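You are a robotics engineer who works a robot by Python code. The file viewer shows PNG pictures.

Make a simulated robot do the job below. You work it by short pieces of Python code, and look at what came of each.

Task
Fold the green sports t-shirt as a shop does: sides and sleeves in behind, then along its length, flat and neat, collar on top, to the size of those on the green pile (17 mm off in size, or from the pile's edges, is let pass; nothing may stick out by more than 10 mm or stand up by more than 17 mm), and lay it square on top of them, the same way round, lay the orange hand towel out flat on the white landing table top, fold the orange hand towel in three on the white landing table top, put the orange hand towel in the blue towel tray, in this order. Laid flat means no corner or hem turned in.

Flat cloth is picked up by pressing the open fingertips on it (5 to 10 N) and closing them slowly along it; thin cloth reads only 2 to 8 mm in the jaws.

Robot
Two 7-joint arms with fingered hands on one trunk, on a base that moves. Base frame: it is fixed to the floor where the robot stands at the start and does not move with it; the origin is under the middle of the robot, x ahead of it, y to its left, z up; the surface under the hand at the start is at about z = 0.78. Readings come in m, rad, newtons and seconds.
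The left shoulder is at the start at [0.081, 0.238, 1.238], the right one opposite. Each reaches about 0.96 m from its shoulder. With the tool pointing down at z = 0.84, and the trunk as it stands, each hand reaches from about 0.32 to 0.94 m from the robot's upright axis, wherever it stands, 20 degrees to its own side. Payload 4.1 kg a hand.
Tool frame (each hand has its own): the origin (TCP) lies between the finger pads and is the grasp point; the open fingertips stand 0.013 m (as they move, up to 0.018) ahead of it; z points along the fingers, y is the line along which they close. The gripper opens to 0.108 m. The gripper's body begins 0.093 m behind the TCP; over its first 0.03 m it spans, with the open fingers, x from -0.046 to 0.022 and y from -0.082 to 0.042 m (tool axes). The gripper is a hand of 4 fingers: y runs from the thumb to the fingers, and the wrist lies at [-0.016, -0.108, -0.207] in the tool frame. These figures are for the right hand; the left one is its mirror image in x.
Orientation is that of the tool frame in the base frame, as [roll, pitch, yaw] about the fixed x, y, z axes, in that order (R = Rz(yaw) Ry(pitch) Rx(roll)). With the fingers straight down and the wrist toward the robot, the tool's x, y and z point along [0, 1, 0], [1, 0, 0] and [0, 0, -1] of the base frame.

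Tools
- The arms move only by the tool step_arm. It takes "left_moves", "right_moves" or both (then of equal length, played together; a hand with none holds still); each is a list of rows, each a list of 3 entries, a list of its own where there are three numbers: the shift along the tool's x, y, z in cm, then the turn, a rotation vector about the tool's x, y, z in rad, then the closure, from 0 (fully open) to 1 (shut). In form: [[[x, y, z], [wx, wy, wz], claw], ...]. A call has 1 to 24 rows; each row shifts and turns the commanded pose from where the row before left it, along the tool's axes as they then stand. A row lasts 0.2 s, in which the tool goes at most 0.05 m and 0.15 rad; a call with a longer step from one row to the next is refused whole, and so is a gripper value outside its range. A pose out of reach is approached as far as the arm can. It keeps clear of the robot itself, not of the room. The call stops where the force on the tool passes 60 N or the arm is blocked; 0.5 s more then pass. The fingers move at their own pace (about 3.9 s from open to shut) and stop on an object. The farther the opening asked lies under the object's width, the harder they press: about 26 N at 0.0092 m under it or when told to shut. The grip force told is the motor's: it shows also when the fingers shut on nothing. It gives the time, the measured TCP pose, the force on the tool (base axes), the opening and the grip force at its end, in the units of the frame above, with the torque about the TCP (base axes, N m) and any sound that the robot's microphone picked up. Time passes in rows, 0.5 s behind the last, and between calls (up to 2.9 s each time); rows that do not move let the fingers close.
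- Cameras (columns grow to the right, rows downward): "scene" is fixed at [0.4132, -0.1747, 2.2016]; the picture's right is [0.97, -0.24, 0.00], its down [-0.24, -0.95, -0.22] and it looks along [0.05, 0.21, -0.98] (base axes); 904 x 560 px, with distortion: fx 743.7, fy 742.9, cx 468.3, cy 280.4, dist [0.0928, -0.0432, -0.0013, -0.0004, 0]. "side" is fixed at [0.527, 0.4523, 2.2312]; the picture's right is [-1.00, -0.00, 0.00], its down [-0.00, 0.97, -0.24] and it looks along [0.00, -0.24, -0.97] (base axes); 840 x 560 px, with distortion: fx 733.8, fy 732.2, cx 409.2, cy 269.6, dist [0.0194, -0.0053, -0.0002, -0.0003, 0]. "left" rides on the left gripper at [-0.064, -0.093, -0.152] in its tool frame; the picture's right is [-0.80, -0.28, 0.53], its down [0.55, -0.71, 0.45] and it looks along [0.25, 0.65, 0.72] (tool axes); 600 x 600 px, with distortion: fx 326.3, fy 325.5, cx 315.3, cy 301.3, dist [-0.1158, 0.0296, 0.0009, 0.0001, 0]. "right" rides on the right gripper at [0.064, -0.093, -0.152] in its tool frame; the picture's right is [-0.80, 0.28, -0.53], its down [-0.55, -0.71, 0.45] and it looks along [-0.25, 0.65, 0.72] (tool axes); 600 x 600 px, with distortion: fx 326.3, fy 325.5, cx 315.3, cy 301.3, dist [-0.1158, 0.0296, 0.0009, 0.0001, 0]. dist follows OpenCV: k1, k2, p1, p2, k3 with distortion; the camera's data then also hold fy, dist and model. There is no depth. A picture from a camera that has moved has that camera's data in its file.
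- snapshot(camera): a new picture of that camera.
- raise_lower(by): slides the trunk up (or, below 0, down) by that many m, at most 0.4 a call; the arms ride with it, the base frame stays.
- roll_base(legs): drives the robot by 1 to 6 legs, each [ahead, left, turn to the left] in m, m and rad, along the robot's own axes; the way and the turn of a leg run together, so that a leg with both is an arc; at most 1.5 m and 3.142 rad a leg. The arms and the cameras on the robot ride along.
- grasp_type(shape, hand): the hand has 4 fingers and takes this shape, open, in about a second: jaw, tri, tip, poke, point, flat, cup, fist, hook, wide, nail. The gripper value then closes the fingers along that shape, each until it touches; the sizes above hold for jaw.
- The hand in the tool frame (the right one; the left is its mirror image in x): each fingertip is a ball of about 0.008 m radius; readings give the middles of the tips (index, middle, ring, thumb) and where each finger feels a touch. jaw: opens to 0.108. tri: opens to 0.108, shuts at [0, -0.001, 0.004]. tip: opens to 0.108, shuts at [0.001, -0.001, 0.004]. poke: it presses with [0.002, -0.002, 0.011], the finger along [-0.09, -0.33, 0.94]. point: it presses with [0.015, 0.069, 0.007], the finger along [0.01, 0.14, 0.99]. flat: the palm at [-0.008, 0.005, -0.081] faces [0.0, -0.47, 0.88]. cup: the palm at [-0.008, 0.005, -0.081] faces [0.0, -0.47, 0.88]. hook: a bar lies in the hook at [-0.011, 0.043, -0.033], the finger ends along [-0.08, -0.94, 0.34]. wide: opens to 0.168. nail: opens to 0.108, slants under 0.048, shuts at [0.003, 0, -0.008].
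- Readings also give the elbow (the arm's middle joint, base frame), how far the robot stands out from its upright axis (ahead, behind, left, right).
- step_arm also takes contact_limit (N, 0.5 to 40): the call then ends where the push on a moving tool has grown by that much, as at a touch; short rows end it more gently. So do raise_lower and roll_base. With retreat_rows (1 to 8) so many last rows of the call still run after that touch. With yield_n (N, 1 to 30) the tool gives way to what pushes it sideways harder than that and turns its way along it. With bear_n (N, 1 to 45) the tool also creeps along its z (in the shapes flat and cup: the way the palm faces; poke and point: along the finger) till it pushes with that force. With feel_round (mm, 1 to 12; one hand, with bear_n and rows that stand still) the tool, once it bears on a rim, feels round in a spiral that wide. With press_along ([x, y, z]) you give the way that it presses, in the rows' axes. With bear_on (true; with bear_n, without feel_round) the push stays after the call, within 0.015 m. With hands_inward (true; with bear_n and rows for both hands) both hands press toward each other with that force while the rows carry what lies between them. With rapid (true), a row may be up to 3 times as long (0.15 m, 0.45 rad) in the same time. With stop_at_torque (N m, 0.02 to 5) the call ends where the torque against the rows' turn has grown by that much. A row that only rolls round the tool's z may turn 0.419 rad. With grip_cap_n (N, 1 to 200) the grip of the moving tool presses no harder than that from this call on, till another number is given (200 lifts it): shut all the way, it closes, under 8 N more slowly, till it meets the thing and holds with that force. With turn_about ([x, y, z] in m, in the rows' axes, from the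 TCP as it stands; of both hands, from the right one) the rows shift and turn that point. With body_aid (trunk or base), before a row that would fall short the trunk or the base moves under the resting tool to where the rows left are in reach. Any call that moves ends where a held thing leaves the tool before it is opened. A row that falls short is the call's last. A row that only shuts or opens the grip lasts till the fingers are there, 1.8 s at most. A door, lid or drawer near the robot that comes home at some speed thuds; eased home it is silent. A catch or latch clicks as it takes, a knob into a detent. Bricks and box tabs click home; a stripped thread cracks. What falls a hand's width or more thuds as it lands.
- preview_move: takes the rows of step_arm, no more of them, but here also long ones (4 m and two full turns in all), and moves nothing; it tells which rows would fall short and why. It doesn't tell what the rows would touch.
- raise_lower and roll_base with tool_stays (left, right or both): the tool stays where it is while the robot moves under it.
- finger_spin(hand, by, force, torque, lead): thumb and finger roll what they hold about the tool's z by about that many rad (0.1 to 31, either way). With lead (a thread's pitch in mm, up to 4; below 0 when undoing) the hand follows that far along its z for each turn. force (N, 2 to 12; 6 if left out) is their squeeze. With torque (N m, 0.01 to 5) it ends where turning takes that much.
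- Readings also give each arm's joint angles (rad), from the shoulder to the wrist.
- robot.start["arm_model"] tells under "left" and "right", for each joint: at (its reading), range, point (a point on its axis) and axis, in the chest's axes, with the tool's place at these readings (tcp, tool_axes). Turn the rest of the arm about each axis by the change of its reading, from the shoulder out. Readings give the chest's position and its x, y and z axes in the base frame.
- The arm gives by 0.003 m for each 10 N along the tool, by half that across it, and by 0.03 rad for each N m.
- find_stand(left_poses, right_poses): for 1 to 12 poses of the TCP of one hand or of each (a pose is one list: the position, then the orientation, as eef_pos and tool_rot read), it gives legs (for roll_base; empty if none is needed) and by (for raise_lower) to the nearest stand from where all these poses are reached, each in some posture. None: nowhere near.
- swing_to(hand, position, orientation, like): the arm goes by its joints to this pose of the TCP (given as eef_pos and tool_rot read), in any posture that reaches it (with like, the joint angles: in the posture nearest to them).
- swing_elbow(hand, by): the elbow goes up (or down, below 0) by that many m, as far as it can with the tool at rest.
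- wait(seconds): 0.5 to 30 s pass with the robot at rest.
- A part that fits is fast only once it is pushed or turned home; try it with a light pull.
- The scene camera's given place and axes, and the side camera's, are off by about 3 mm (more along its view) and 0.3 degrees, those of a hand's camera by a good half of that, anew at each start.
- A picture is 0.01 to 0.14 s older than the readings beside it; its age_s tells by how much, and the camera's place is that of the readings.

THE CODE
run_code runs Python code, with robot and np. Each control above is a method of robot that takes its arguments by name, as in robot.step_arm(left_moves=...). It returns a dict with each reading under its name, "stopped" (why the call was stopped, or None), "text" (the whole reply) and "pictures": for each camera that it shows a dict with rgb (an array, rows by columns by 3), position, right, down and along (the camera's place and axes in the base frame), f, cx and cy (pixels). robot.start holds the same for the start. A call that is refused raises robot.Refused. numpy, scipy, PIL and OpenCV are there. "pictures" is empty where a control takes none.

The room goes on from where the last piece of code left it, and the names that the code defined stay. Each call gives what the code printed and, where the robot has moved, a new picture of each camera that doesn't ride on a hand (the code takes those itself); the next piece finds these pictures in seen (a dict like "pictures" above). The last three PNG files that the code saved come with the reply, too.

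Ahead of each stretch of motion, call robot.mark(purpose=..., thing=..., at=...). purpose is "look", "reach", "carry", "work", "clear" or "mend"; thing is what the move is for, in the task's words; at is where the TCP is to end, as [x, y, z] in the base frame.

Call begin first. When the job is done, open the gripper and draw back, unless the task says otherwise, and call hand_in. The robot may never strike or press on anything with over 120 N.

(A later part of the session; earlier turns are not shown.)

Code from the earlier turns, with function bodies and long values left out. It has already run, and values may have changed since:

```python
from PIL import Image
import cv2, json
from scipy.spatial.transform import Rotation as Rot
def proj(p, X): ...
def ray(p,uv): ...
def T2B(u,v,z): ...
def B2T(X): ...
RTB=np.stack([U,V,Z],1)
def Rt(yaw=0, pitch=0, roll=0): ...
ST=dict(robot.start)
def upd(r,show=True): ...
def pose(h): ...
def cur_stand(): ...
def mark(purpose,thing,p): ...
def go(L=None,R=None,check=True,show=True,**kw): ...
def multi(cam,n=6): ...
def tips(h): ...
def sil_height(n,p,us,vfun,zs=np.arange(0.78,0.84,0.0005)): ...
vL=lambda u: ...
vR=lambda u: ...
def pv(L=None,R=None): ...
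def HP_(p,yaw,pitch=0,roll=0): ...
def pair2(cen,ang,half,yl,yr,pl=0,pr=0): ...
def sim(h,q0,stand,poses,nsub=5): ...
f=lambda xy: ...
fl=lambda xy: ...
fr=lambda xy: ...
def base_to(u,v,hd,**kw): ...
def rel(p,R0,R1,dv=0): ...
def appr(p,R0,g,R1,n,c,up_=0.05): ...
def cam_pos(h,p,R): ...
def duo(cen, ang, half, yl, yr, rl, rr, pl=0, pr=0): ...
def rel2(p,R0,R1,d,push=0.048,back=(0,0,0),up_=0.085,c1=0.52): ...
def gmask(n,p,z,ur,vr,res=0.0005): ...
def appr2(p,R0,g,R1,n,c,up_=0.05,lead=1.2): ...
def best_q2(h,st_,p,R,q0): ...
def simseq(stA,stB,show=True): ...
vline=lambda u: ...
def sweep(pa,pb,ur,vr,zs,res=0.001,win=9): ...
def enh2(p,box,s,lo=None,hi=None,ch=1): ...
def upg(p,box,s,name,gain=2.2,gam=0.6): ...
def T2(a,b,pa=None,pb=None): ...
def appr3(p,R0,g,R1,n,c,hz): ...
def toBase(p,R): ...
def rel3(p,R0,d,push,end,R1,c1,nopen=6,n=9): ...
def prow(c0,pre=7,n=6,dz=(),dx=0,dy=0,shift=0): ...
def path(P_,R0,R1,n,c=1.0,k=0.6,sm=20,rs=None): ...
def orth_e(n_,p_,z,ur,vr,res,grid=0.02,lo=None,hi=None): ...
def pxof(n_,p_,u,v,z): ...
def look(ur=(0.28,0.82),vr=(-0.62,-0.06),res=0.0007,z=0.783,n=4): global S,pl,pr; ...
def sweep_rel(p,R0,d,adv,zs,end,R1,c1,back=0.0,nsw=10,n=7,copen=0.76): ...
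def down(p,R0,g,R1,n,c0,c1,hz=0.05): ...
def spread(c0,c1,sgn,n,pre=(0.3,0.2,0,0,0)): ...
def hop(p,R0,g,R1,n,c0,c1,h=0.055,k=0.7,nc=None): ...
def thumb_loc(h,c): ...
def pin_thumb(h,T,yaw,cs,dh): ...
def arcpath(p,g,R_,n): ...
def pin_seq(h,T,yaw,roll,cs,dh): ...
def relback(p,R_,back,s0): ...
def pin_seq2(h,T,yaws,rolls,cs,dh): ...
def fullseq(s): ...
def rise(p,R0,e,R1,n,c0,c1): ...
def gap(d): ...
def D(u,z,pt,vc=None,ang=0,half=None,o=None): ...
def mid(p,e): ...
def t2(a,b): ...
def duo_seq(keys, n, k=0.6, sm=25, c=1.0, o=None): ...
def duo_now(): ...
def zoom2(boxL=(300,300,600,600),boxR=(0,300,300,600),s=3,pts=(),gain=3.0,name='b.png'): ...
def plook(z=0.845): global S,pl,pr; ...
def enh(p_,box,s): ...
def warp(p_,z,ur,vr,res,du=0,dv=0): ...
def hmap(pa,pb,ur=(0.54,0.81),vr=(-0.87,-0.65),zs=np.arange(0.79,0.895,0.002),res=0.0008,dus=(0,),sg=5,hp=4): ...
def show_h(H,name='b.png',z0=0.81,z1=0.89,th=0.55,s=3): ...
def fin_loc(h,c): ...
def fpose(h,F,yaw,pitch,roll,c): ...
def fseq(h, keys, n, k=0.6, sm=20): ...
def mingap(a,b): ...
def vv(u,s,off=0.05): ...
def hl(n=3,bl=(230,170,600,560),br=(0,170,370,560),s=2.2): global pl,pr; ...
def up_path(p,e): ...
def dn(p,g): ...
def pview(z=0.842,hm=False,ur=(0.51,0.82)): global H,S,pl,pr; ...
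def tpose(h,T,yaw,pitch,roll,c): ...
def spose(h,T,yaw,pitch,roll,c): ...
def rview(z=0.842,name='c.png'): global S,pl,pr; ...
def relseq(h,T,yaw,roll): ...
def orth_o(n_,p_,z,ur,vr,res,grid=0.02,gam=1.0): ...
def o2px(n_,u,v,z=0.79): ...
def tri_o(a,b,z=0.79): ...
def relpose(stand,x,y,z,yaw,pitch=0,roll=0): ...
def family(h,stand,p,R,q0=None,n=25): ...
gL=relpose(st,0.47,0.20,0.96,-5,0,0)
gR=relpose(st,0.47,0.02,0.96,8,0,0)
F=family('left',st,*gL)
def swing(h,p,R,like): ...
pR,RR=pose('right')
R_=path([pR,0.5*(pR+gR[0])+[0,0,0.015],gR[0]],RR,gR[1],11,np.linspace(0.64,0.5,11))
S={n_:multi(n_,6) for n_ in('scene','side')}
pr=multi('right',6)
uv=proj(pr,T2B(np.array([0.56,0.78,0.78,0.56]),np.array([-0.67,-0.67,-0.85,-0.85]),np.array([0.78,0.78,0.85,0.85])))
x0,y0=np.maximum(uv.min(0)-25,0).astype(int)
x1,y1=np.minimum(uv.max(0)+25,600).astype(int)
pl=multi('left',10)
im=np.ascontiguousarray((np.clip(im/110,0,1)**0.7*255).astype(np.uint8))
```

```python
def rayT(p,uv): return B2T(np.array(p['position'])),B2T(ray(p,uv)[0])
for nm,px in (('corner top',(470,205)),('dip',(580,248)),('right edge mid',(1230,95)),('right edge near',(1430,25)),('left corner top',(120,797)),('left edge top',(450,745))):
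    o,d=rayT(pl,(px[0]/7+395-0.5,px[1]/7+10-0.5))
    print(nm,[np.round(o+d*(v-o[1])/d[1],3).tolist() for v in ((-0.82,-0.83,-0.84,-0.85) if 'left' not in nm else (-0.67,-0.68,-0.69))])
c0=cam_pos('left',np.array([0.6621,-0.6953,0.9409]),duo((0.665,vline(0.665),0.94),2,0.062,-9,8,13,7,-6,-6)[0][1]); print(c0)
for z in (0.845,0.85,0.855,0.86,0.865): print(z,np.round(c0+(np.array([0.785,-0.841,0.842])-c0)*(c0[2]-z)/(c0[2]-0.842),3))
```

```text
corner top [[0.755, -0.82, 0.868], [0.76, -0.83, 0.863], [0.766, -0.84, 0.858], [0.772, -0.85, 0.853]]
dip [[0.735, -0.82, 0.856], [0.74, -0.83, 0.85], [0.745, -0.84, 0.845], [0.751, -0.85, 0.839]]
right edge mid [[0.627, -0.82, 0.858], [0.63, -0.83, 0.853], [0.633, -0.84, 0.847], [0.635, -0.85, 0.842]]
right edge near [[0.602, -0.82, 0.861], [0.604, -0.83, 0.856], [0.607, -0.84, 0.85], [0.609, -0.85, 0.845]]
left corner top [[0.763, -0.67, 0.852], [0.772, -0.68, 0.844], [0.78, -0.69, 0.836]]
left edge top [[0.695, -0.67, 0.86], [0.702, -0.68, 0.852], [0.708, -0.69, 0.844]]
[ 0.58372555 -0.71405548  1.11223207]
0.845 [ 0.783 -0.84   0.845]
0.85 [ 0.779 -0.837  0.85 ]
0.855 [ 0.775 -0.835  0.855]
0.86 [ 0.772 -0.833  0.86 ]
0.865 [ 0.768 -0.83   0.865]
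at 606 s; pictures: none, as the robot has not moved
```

```python
pR,RR=pose('right'); g=np.array([0.757,-0.824,0.895]); Rg=Rt(4,12,0)
R_=path([pR,np.array([0.66,-0.70,0.965]),np.array([0.745,-0.81,0.935]),g],RR,Rg,14,np.minimum(0.97,np.linspace(0.55,1.15,14)))
q,e,el,wr,mg=sim('right',ST['right_joint angles'],cur_stand(),[(a,b) for a,b,c in R_]+[(g-[0,0,0.06],Rg)]); print(np.round(q,2),e,mg,el.min(0))
mark('mend','green sports t-shirt',g)
r=go(R=R_)
def sideview(n=8):
    global pl
    pl=multi('left',n)
    im=cv2.resize(np.asarray(pl['rgb'],np.float32)[0:190,395:600],None,fx=6,fy=6,interpolation=cv2.INTER_CUBIC)
    im=np.ascontiguousarray((np.clip(im/110,0,1)**0.7*255).astype(np.uint8))
    for z,col in ((0.823,(255,255,0)),(0.845,(255,0,255)),(0.86,(255,0,0))):
        q=proj(pl,T2B(np.array([0.58,0.77,0.776,0.585]),np.array([-0.68,-0.675,-0.838,-0.846]),np.full(4,z)))
        cv2.polylines(im,[np.round((q-[395,0]+0.5)*6).astype(np.int32)],True,col,1)
    Image.fromarray(im).save('c.png')
sideview(); pr=multi('right',4); Image.fromarray(enh(pr,(0,170,400,600),2.4)).save('a.png'); print(tips('right'))
```

```text
[ 0.82  0.39 -0.9   0.86  0.97 -0.43 -0.06] 0.0001980830271129593 0.2730157046280579 [ 0.18173937 -0.81256003  1.01017152]
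left p [ 0.6062 -0.3476  0.9603] yaw -31.7 z [-0.    0.01 -1.  ] F [-2.6  1.1 -0.8] w 0.0347 gf 0.0 elb [ 0.32 -0.07  0.98] q [-0.01  0.24 -0.43  2.33 -0.03 -1.61  0.41]
right p [ 0.7574 -0.8239  0.8953] yaw 4.0 z [ 0.21  0.01 -0.98] F [ 0.3 -0.2 -0.5] w 0.0024 gf 0.0 elb [ 0.27 -0.8   1.14] q [ 0.8   0.48 -0.85  1.09  0.84 -0.56  0.1 ]
t 609.9 base [ 0.096 -0.316] hd -26.7 chest z 1.3594 out [0.87, 0.29, 0.39, 0.44]
{"right joints allow a turn about the tool's z of": [1.745, -0.175]}
[[ 0.76599092 -0.81559996  0.89357104]
 [ 0.76758207 -0.83413507  0.8931614 ]
 [ 0.76806279 -0.85123443  0.89744169]
 [ 0.74797348 -0.82357655  0.89032051]]
at 610 s; pictures: scene, side, c.png, a.png
```

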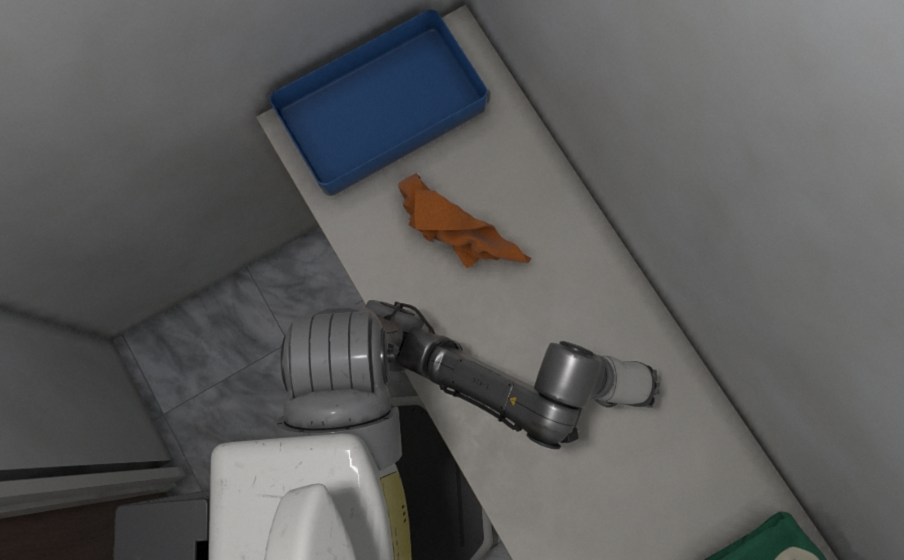

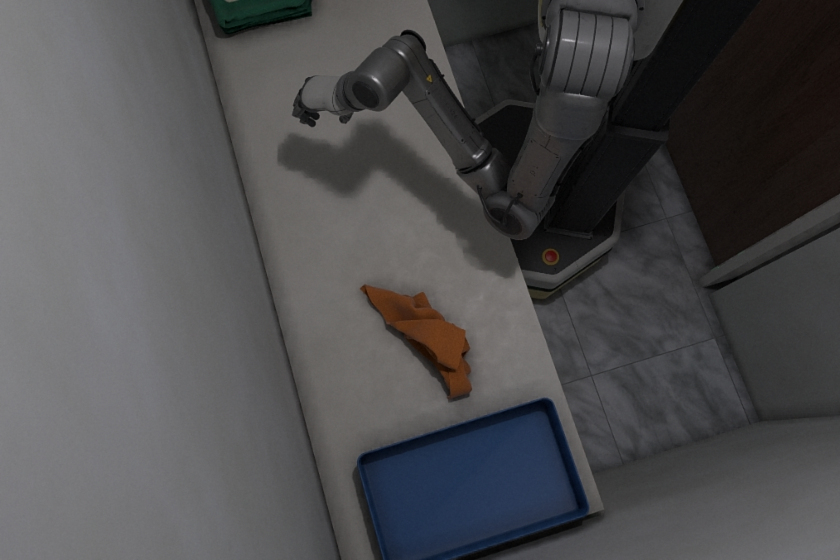

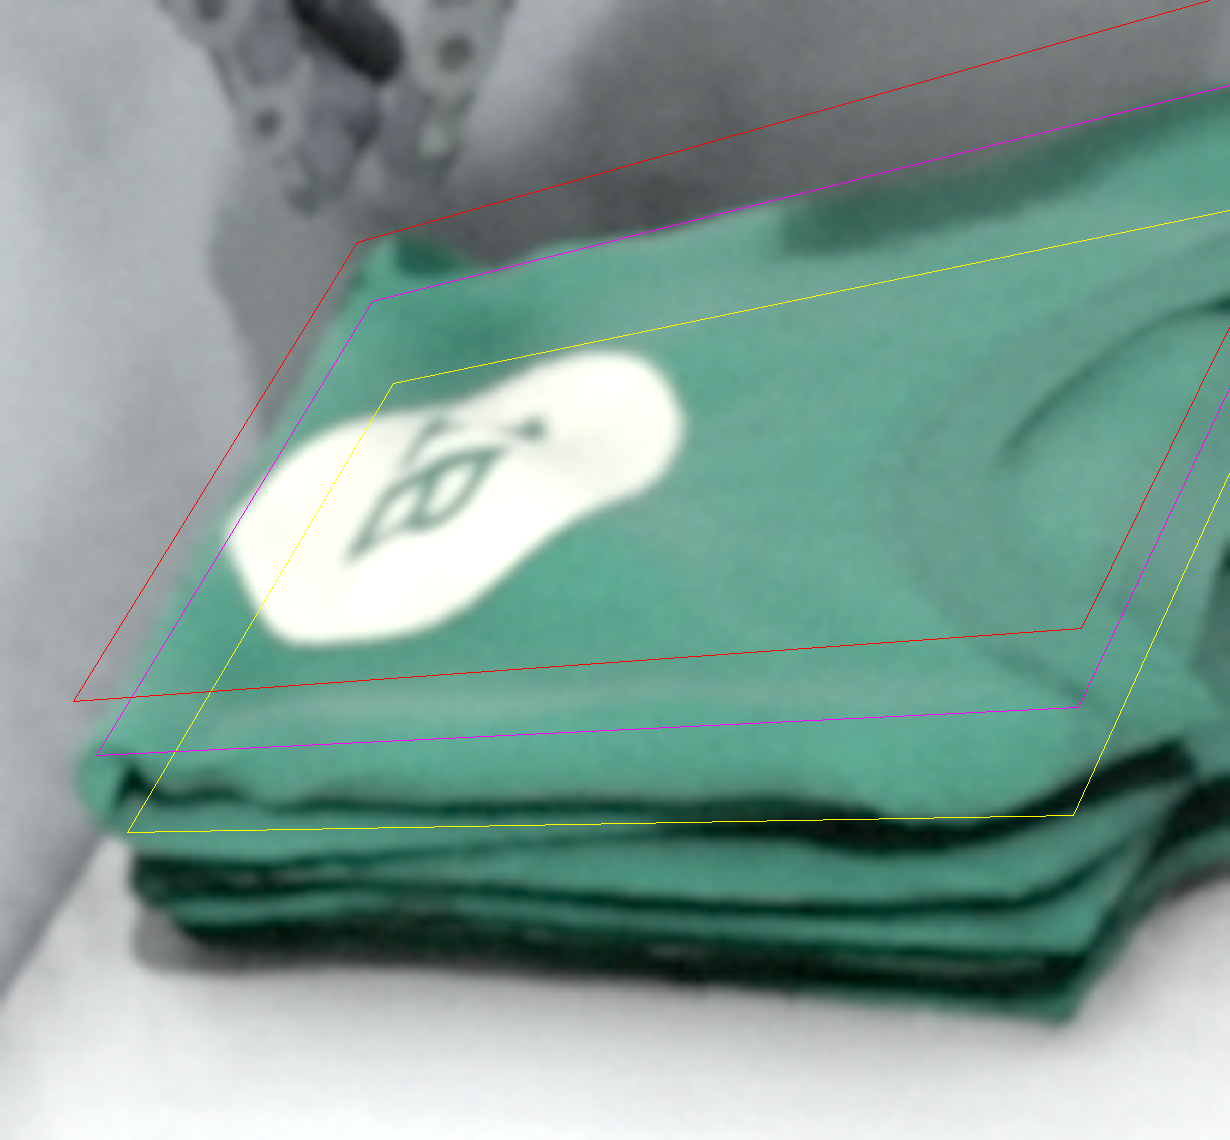

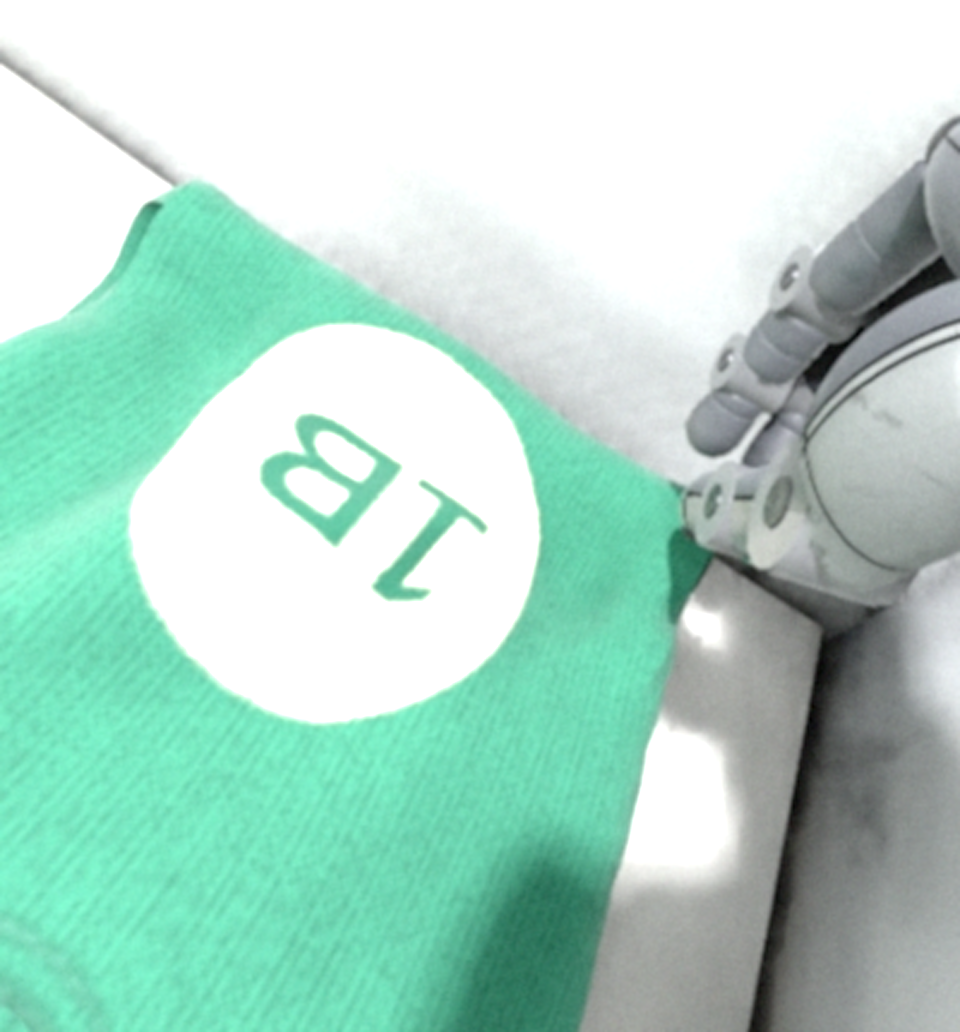

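```python
pR,RR=pose('right'); g=np.array([0.7585,-0.821,0.8405]); Rg=Rt(4,7,0)
R_=path([pR,np.array([0.7565,-0.822,0.865]),g],RR,Rg,6,0.97)+[(g,Rg,0.97)]*2
mark('mend','green sports t-shirt',g)
r=go(R=R_)
sideview(4)
```

```text
left p [ 0.6058 -0.3471  0.9604] yaw -31.7 z [-0.  0. -1.] F [-2.4  1.1 -0.6] w 0.0347 gf 0.1 elb [ 0.32 -0.07  0.98] q [-0.01  0.24 -0.43  2.33 -0.03 -1.61  0.41]
right p [ 0.759  -0.8207  0.8435] yaw 4.1 z [ 0.12  0.01 -0.99] F [-0.3 -0.6  4.9] w 0.0024 gf 0.0 elb [ 0.31 -0.77  1.15] q [ 0.87  0.38 -0.91  0.83  1.   -0.52 -0.06]
t 611.6 base [ 0.096 -0.316] hd -26.7 chest z 1.3594 out [0.88, 0.29, 0.39, 0.39]
{'left_mean force': [-2.65, 0.36, -0.59], 'right_mean force': [0.22, -0.86, 4.44], "right joints allow a turn about the tool's z of": [1.396, 0.0]}
at 612 s; pictures: scene, side, c.png
```

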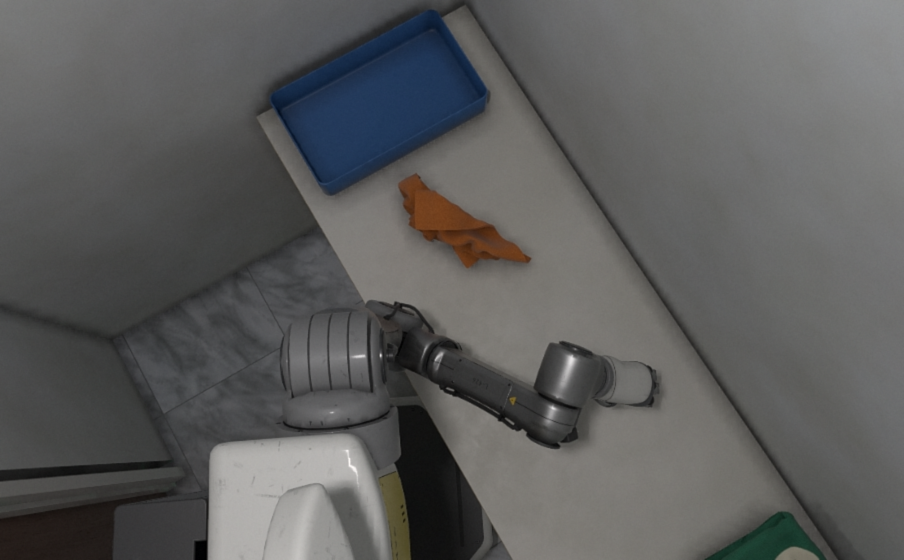

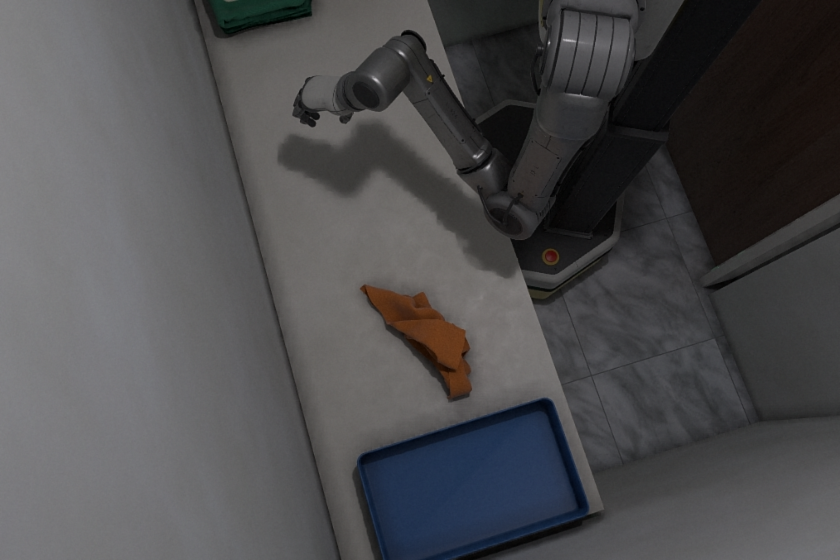

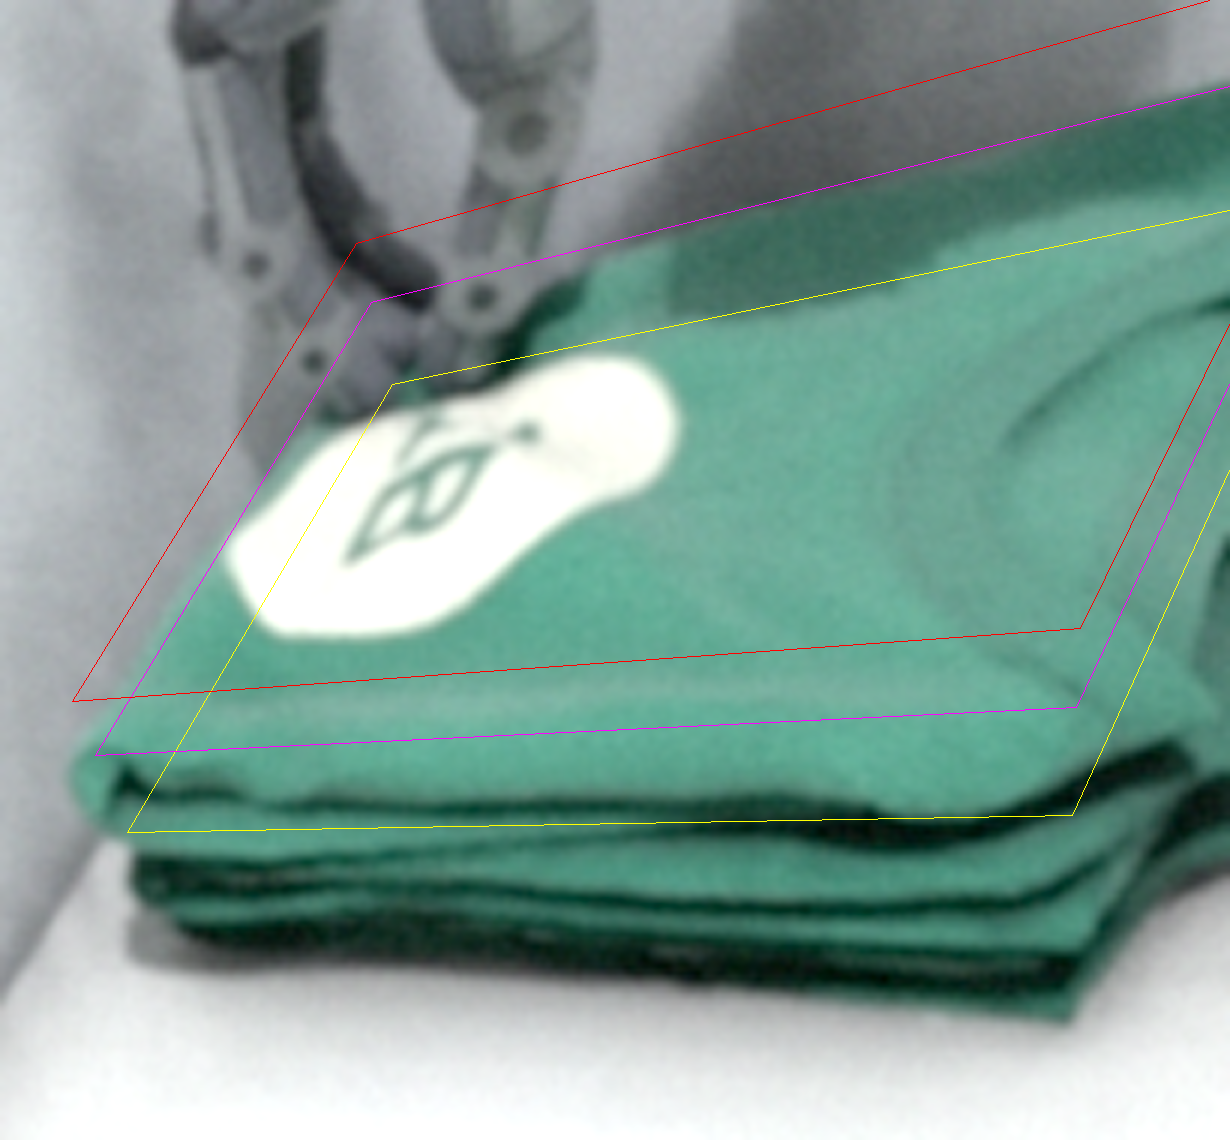

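```python
pR,RR=pose('right'); g=np.array([0.715,-0.80,0.93]); Rg=Rt(2,6,0)
R_=path([pR,pR+[0,0,0.045],g],RR,Rg,7,0.97)
mark('clear','green sports t-shirt',g)
r=go(R=R_)
sideview(8); pr=multi('right',4); Image.fromarray(enh(pr,(0,170,400,600),2.4)).save('a.png')
```

```text
left p [ 0.606  -0.3477  0.9604] yaw -31.7 z [-0.    0.01 -1.  ] F [-2.2  0.  -0.2] w 0.0347 gf 0.1 elb [ 0.32 -0.07  0.99] q [-0.02  0.24 -0.43  2.33 -0.03 -1.61  0.41]
right p [ 0.7145 -0.7995  0.928 ] yaw 2.2 z [ 0.1   0.   -0.99] F [ 1.6 -1.  -1.6] w 0.0038 gf 0.0 elb [ 0.24 -0.82  1.14] q [ 0.76  0.58 -0.86  1.38  0.71 -0.8   0.34]
t 613.5 base [ 0.096 -0.316] hd -26.7 chest z 1.3603 out [0.83, 0.29, 0.39, 0.48]
{"right joints allow a turn about the tool's z of": [2.094, -1.047]}
at 613 s; pictures: scene, side, c.png, a.png
```

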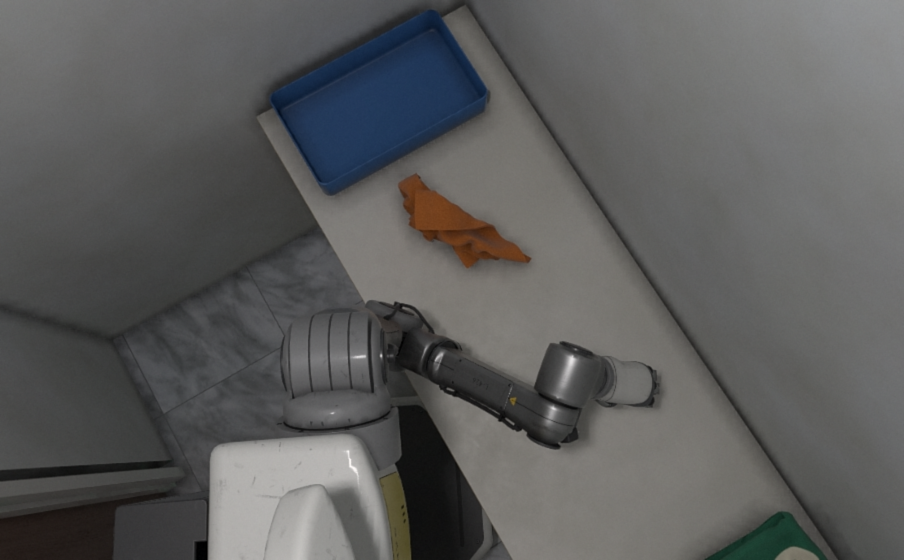

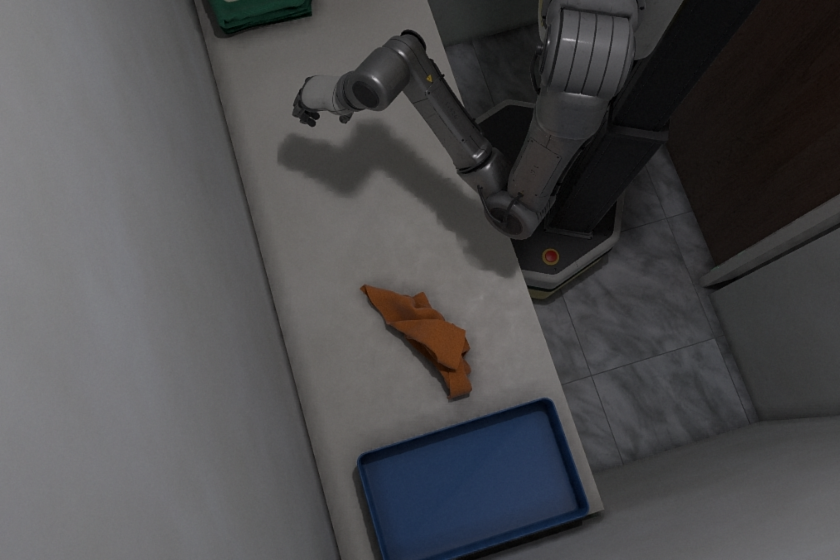

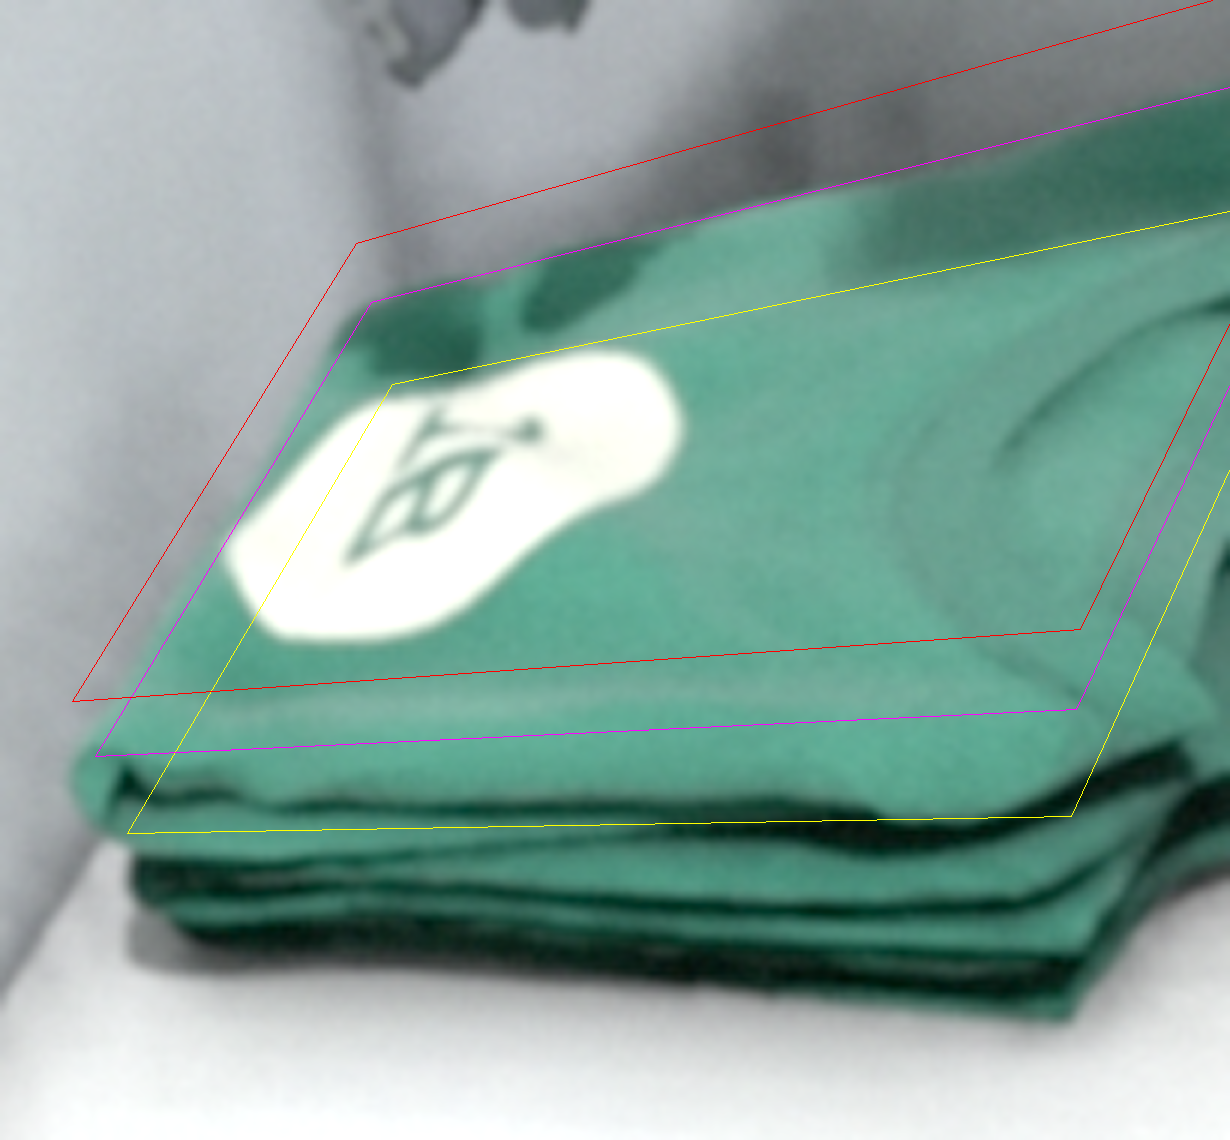

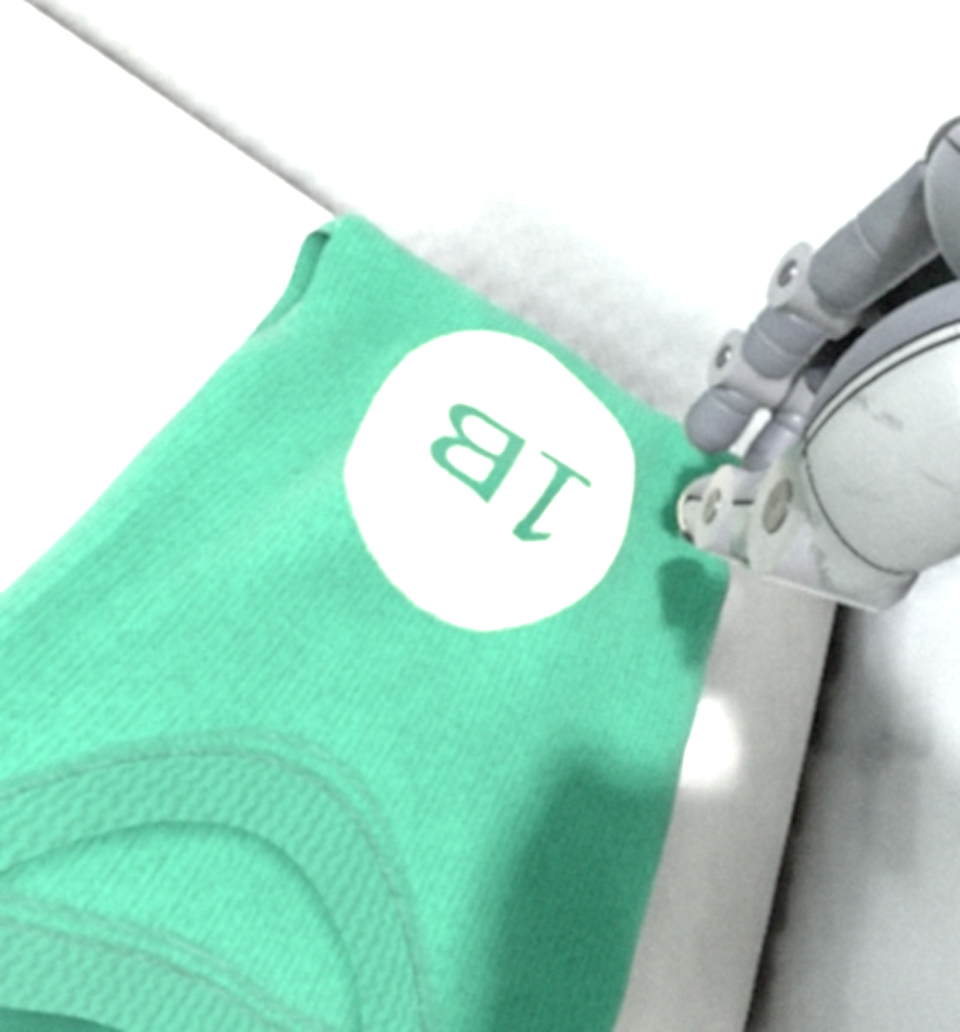

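```python
pl=multi('left',8); pr=multi('right',6)
ims=[np.hstack([orth_e(n_,p_,z,(0.54,0.81),(-0.87,-0.65),0.0006,grid=0.02) for n_,p_ in(('left',pl),('right',pr))]) for z in (0.842,0.85)]
Image.fromarray(np.hstack(ims)).save('c.png')
L2=lambda x,y:(x/6+395-0.5,y/6-0.5); R2=lambda x,y:(x/2.4-0.5,y/2.4+170-0.5)
print(t2(L2(542,431),R2(527,541)),'1 flag'); print(t2(L2(498,452),R2(487,500)),'B top right'); print(t2(L2(435,412),R2(590,485)),'1 foot right')
```

```text
(array([ 0.7093, -0.7741,  0.8456]), [array([-1.2, -0.2]), array([-0.8,  2. ])]) 1 flag
(array([ 0.7103, -0.7569,  0.853 ]), [array([-1. , -0.2]), array([-0.7,  1.7])]) B top right
(array([ 0.7362, -0.7827,  0.8482]), [array([-0.7, -0.2]), array([-0.5,  1.2])]) 1 foot right
at 613 s; pictures: c.png
```

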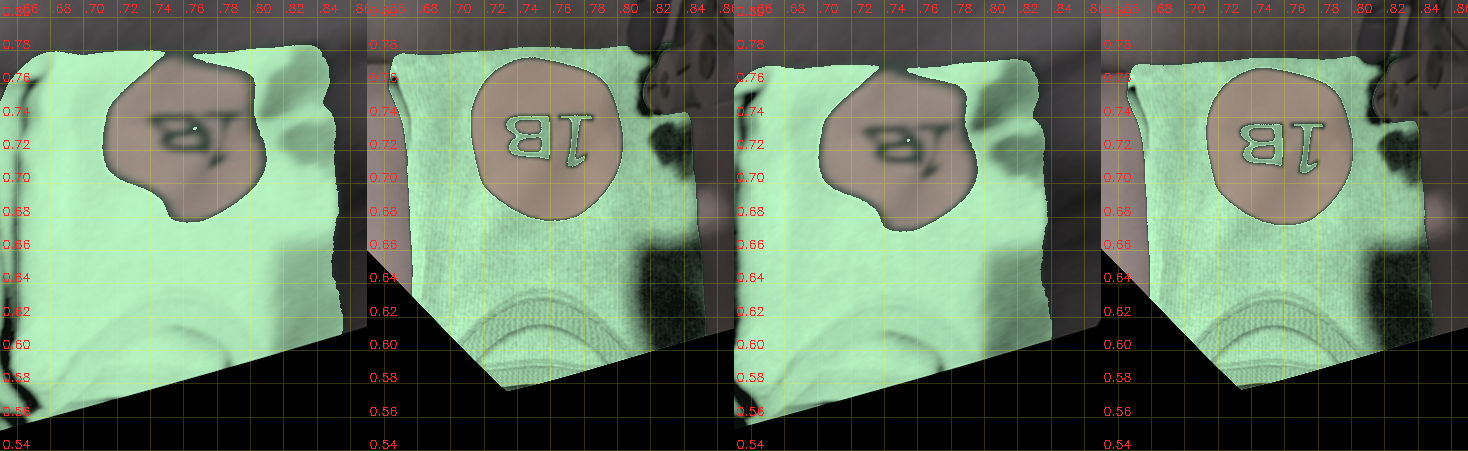

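```python
st=cur_stand(); gR=relpose(st,0.47,0.02,0.96,8,0,0)
pR,RR=pose('right')
R_=path([pR,0.5*(pR+gR[0])+[0,0,0.02],gR[0]],RR,gR[1],12,np.linspace(0.93,0.5,12))
mark('clear','green sports t-shirt',gR[0])
r=go(R=R_,show=False)
mark('reach','orange hand towel',(0.45,0.18,0.96))
r=base_to(-0.02,-0.02,0)
def enh_o(p_,box,s,gam=0.9):
    x0,y0,x1,y1=box; im=cv2.resize(np.asarray(p_['rgb'],np.float32)[y0:y1,x0:x1],None,fx=s,fy=s,interpolation=cv2.INTER_CUBIC)
    m=(im[...,0]-im[...,2])/(im[...,0]+im[...,2]+5)>0.3
    hi=np.percentile(im[...,0][m],99.5) if m.sum()>100 else 150
    return (np.clip(im/hi,0,1)**gam*255).astype(np.uint8)
def ho(n=4,bl=(0,0,600,600),br=(0,0,600,600),s=1.6):
    global pl,pr
    pl=multi('left',n); pr=multi('right',n)
    Image.fromarray(np.hstack([enh_o(pl,bl,s),enh_o(pr,br,s)])).save('a.png')
ho()
```

```text
left p [0.4576 0.177  0.9603] yaw -5.7 z [-0.  0. -1.] F [-1.4 -0.8  0.3] w 0.0347 gf 0.1 elb [0.08 0.3  0.98] q [-0.01  0.24 -0.43  2.33 -0.03 -1.61  0.41]
right p [ 0.4566 -0.0031  0.9605] yaw 7.0 z [-0. -0. -1.] F [-0.2 -0.8 -1.7] w 0.0511 gf 0.0 elb [ 0.23 -0.31  1.02] q [ 0.43  0.25 -1.09  2.1  -0.09 -1.75  1.09]
t 619.0 base [-0.012 -0.016] hd -0.5 chest z 1.3601 out [0.54, 0.29, 0.39, 0.37]
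at 619 s; pictures: scene, side, a.png
```

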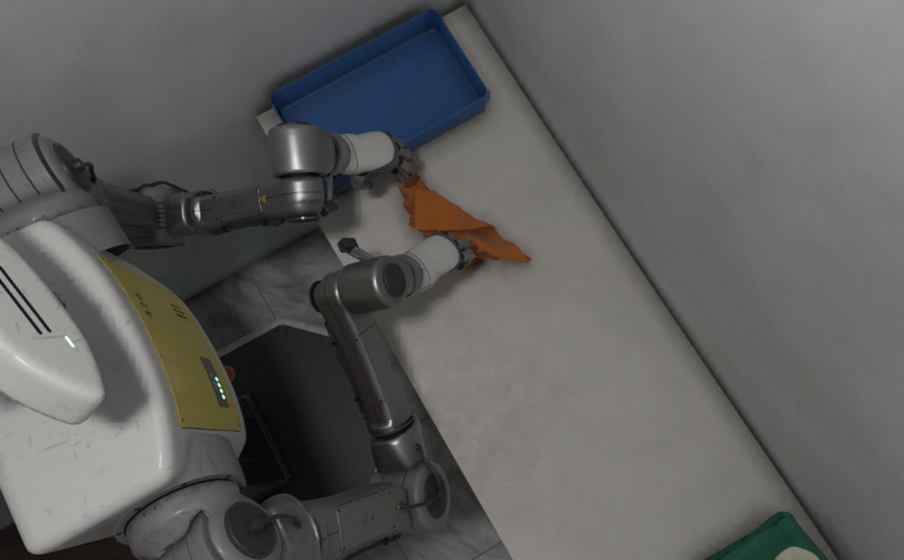

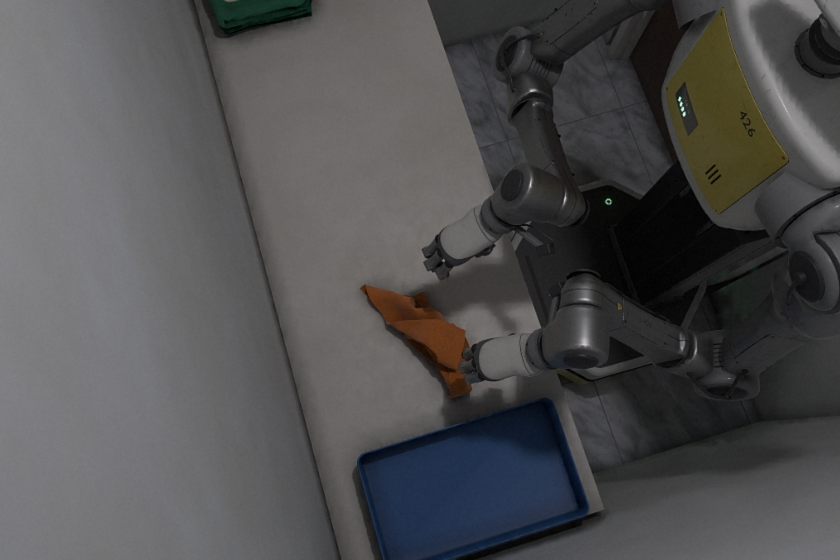

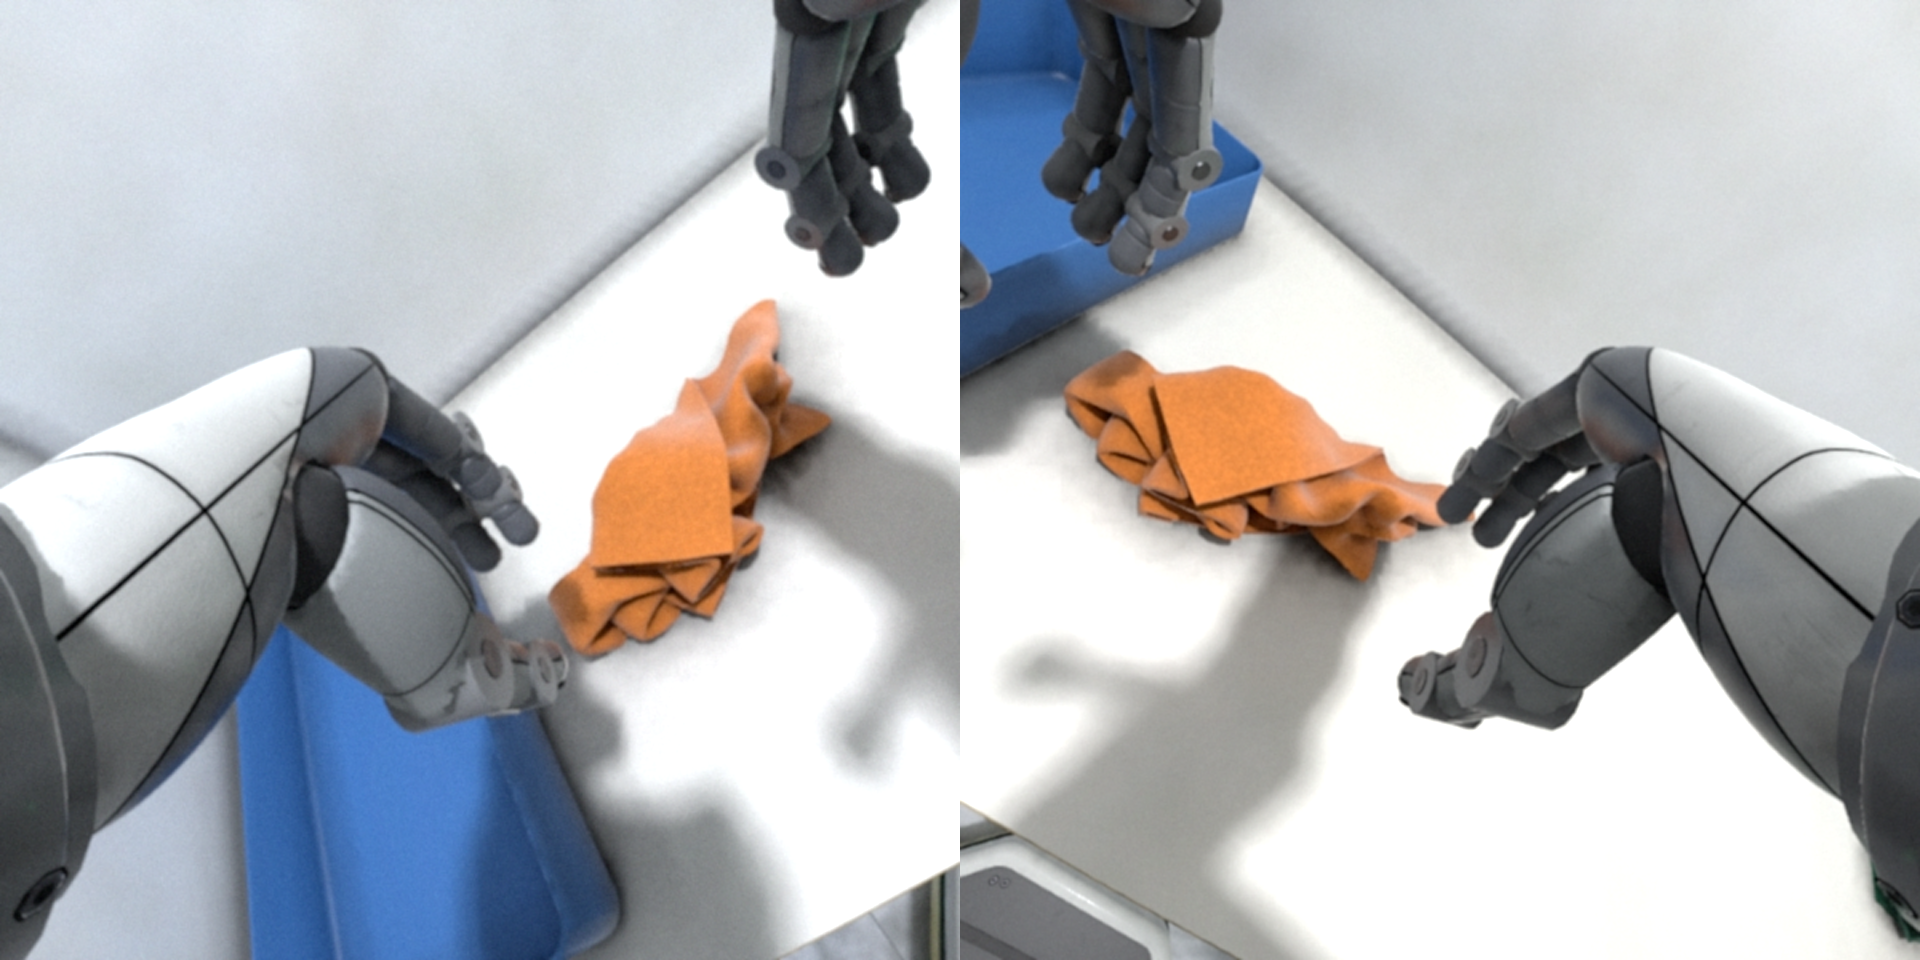

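```python
pl=multi('left',10); pr=multi('right',10)
Image.fromarray(enh_o(pl,(335,175,530,425),6,1.0)).save('a.png'); Image.fromarray(enh_o(pr,(55,205,335,375),6,1.0)).save('b.png')
PL0,PR0=pl,pr
```

```text
at 619 s; pictures: a.png, b.png
```

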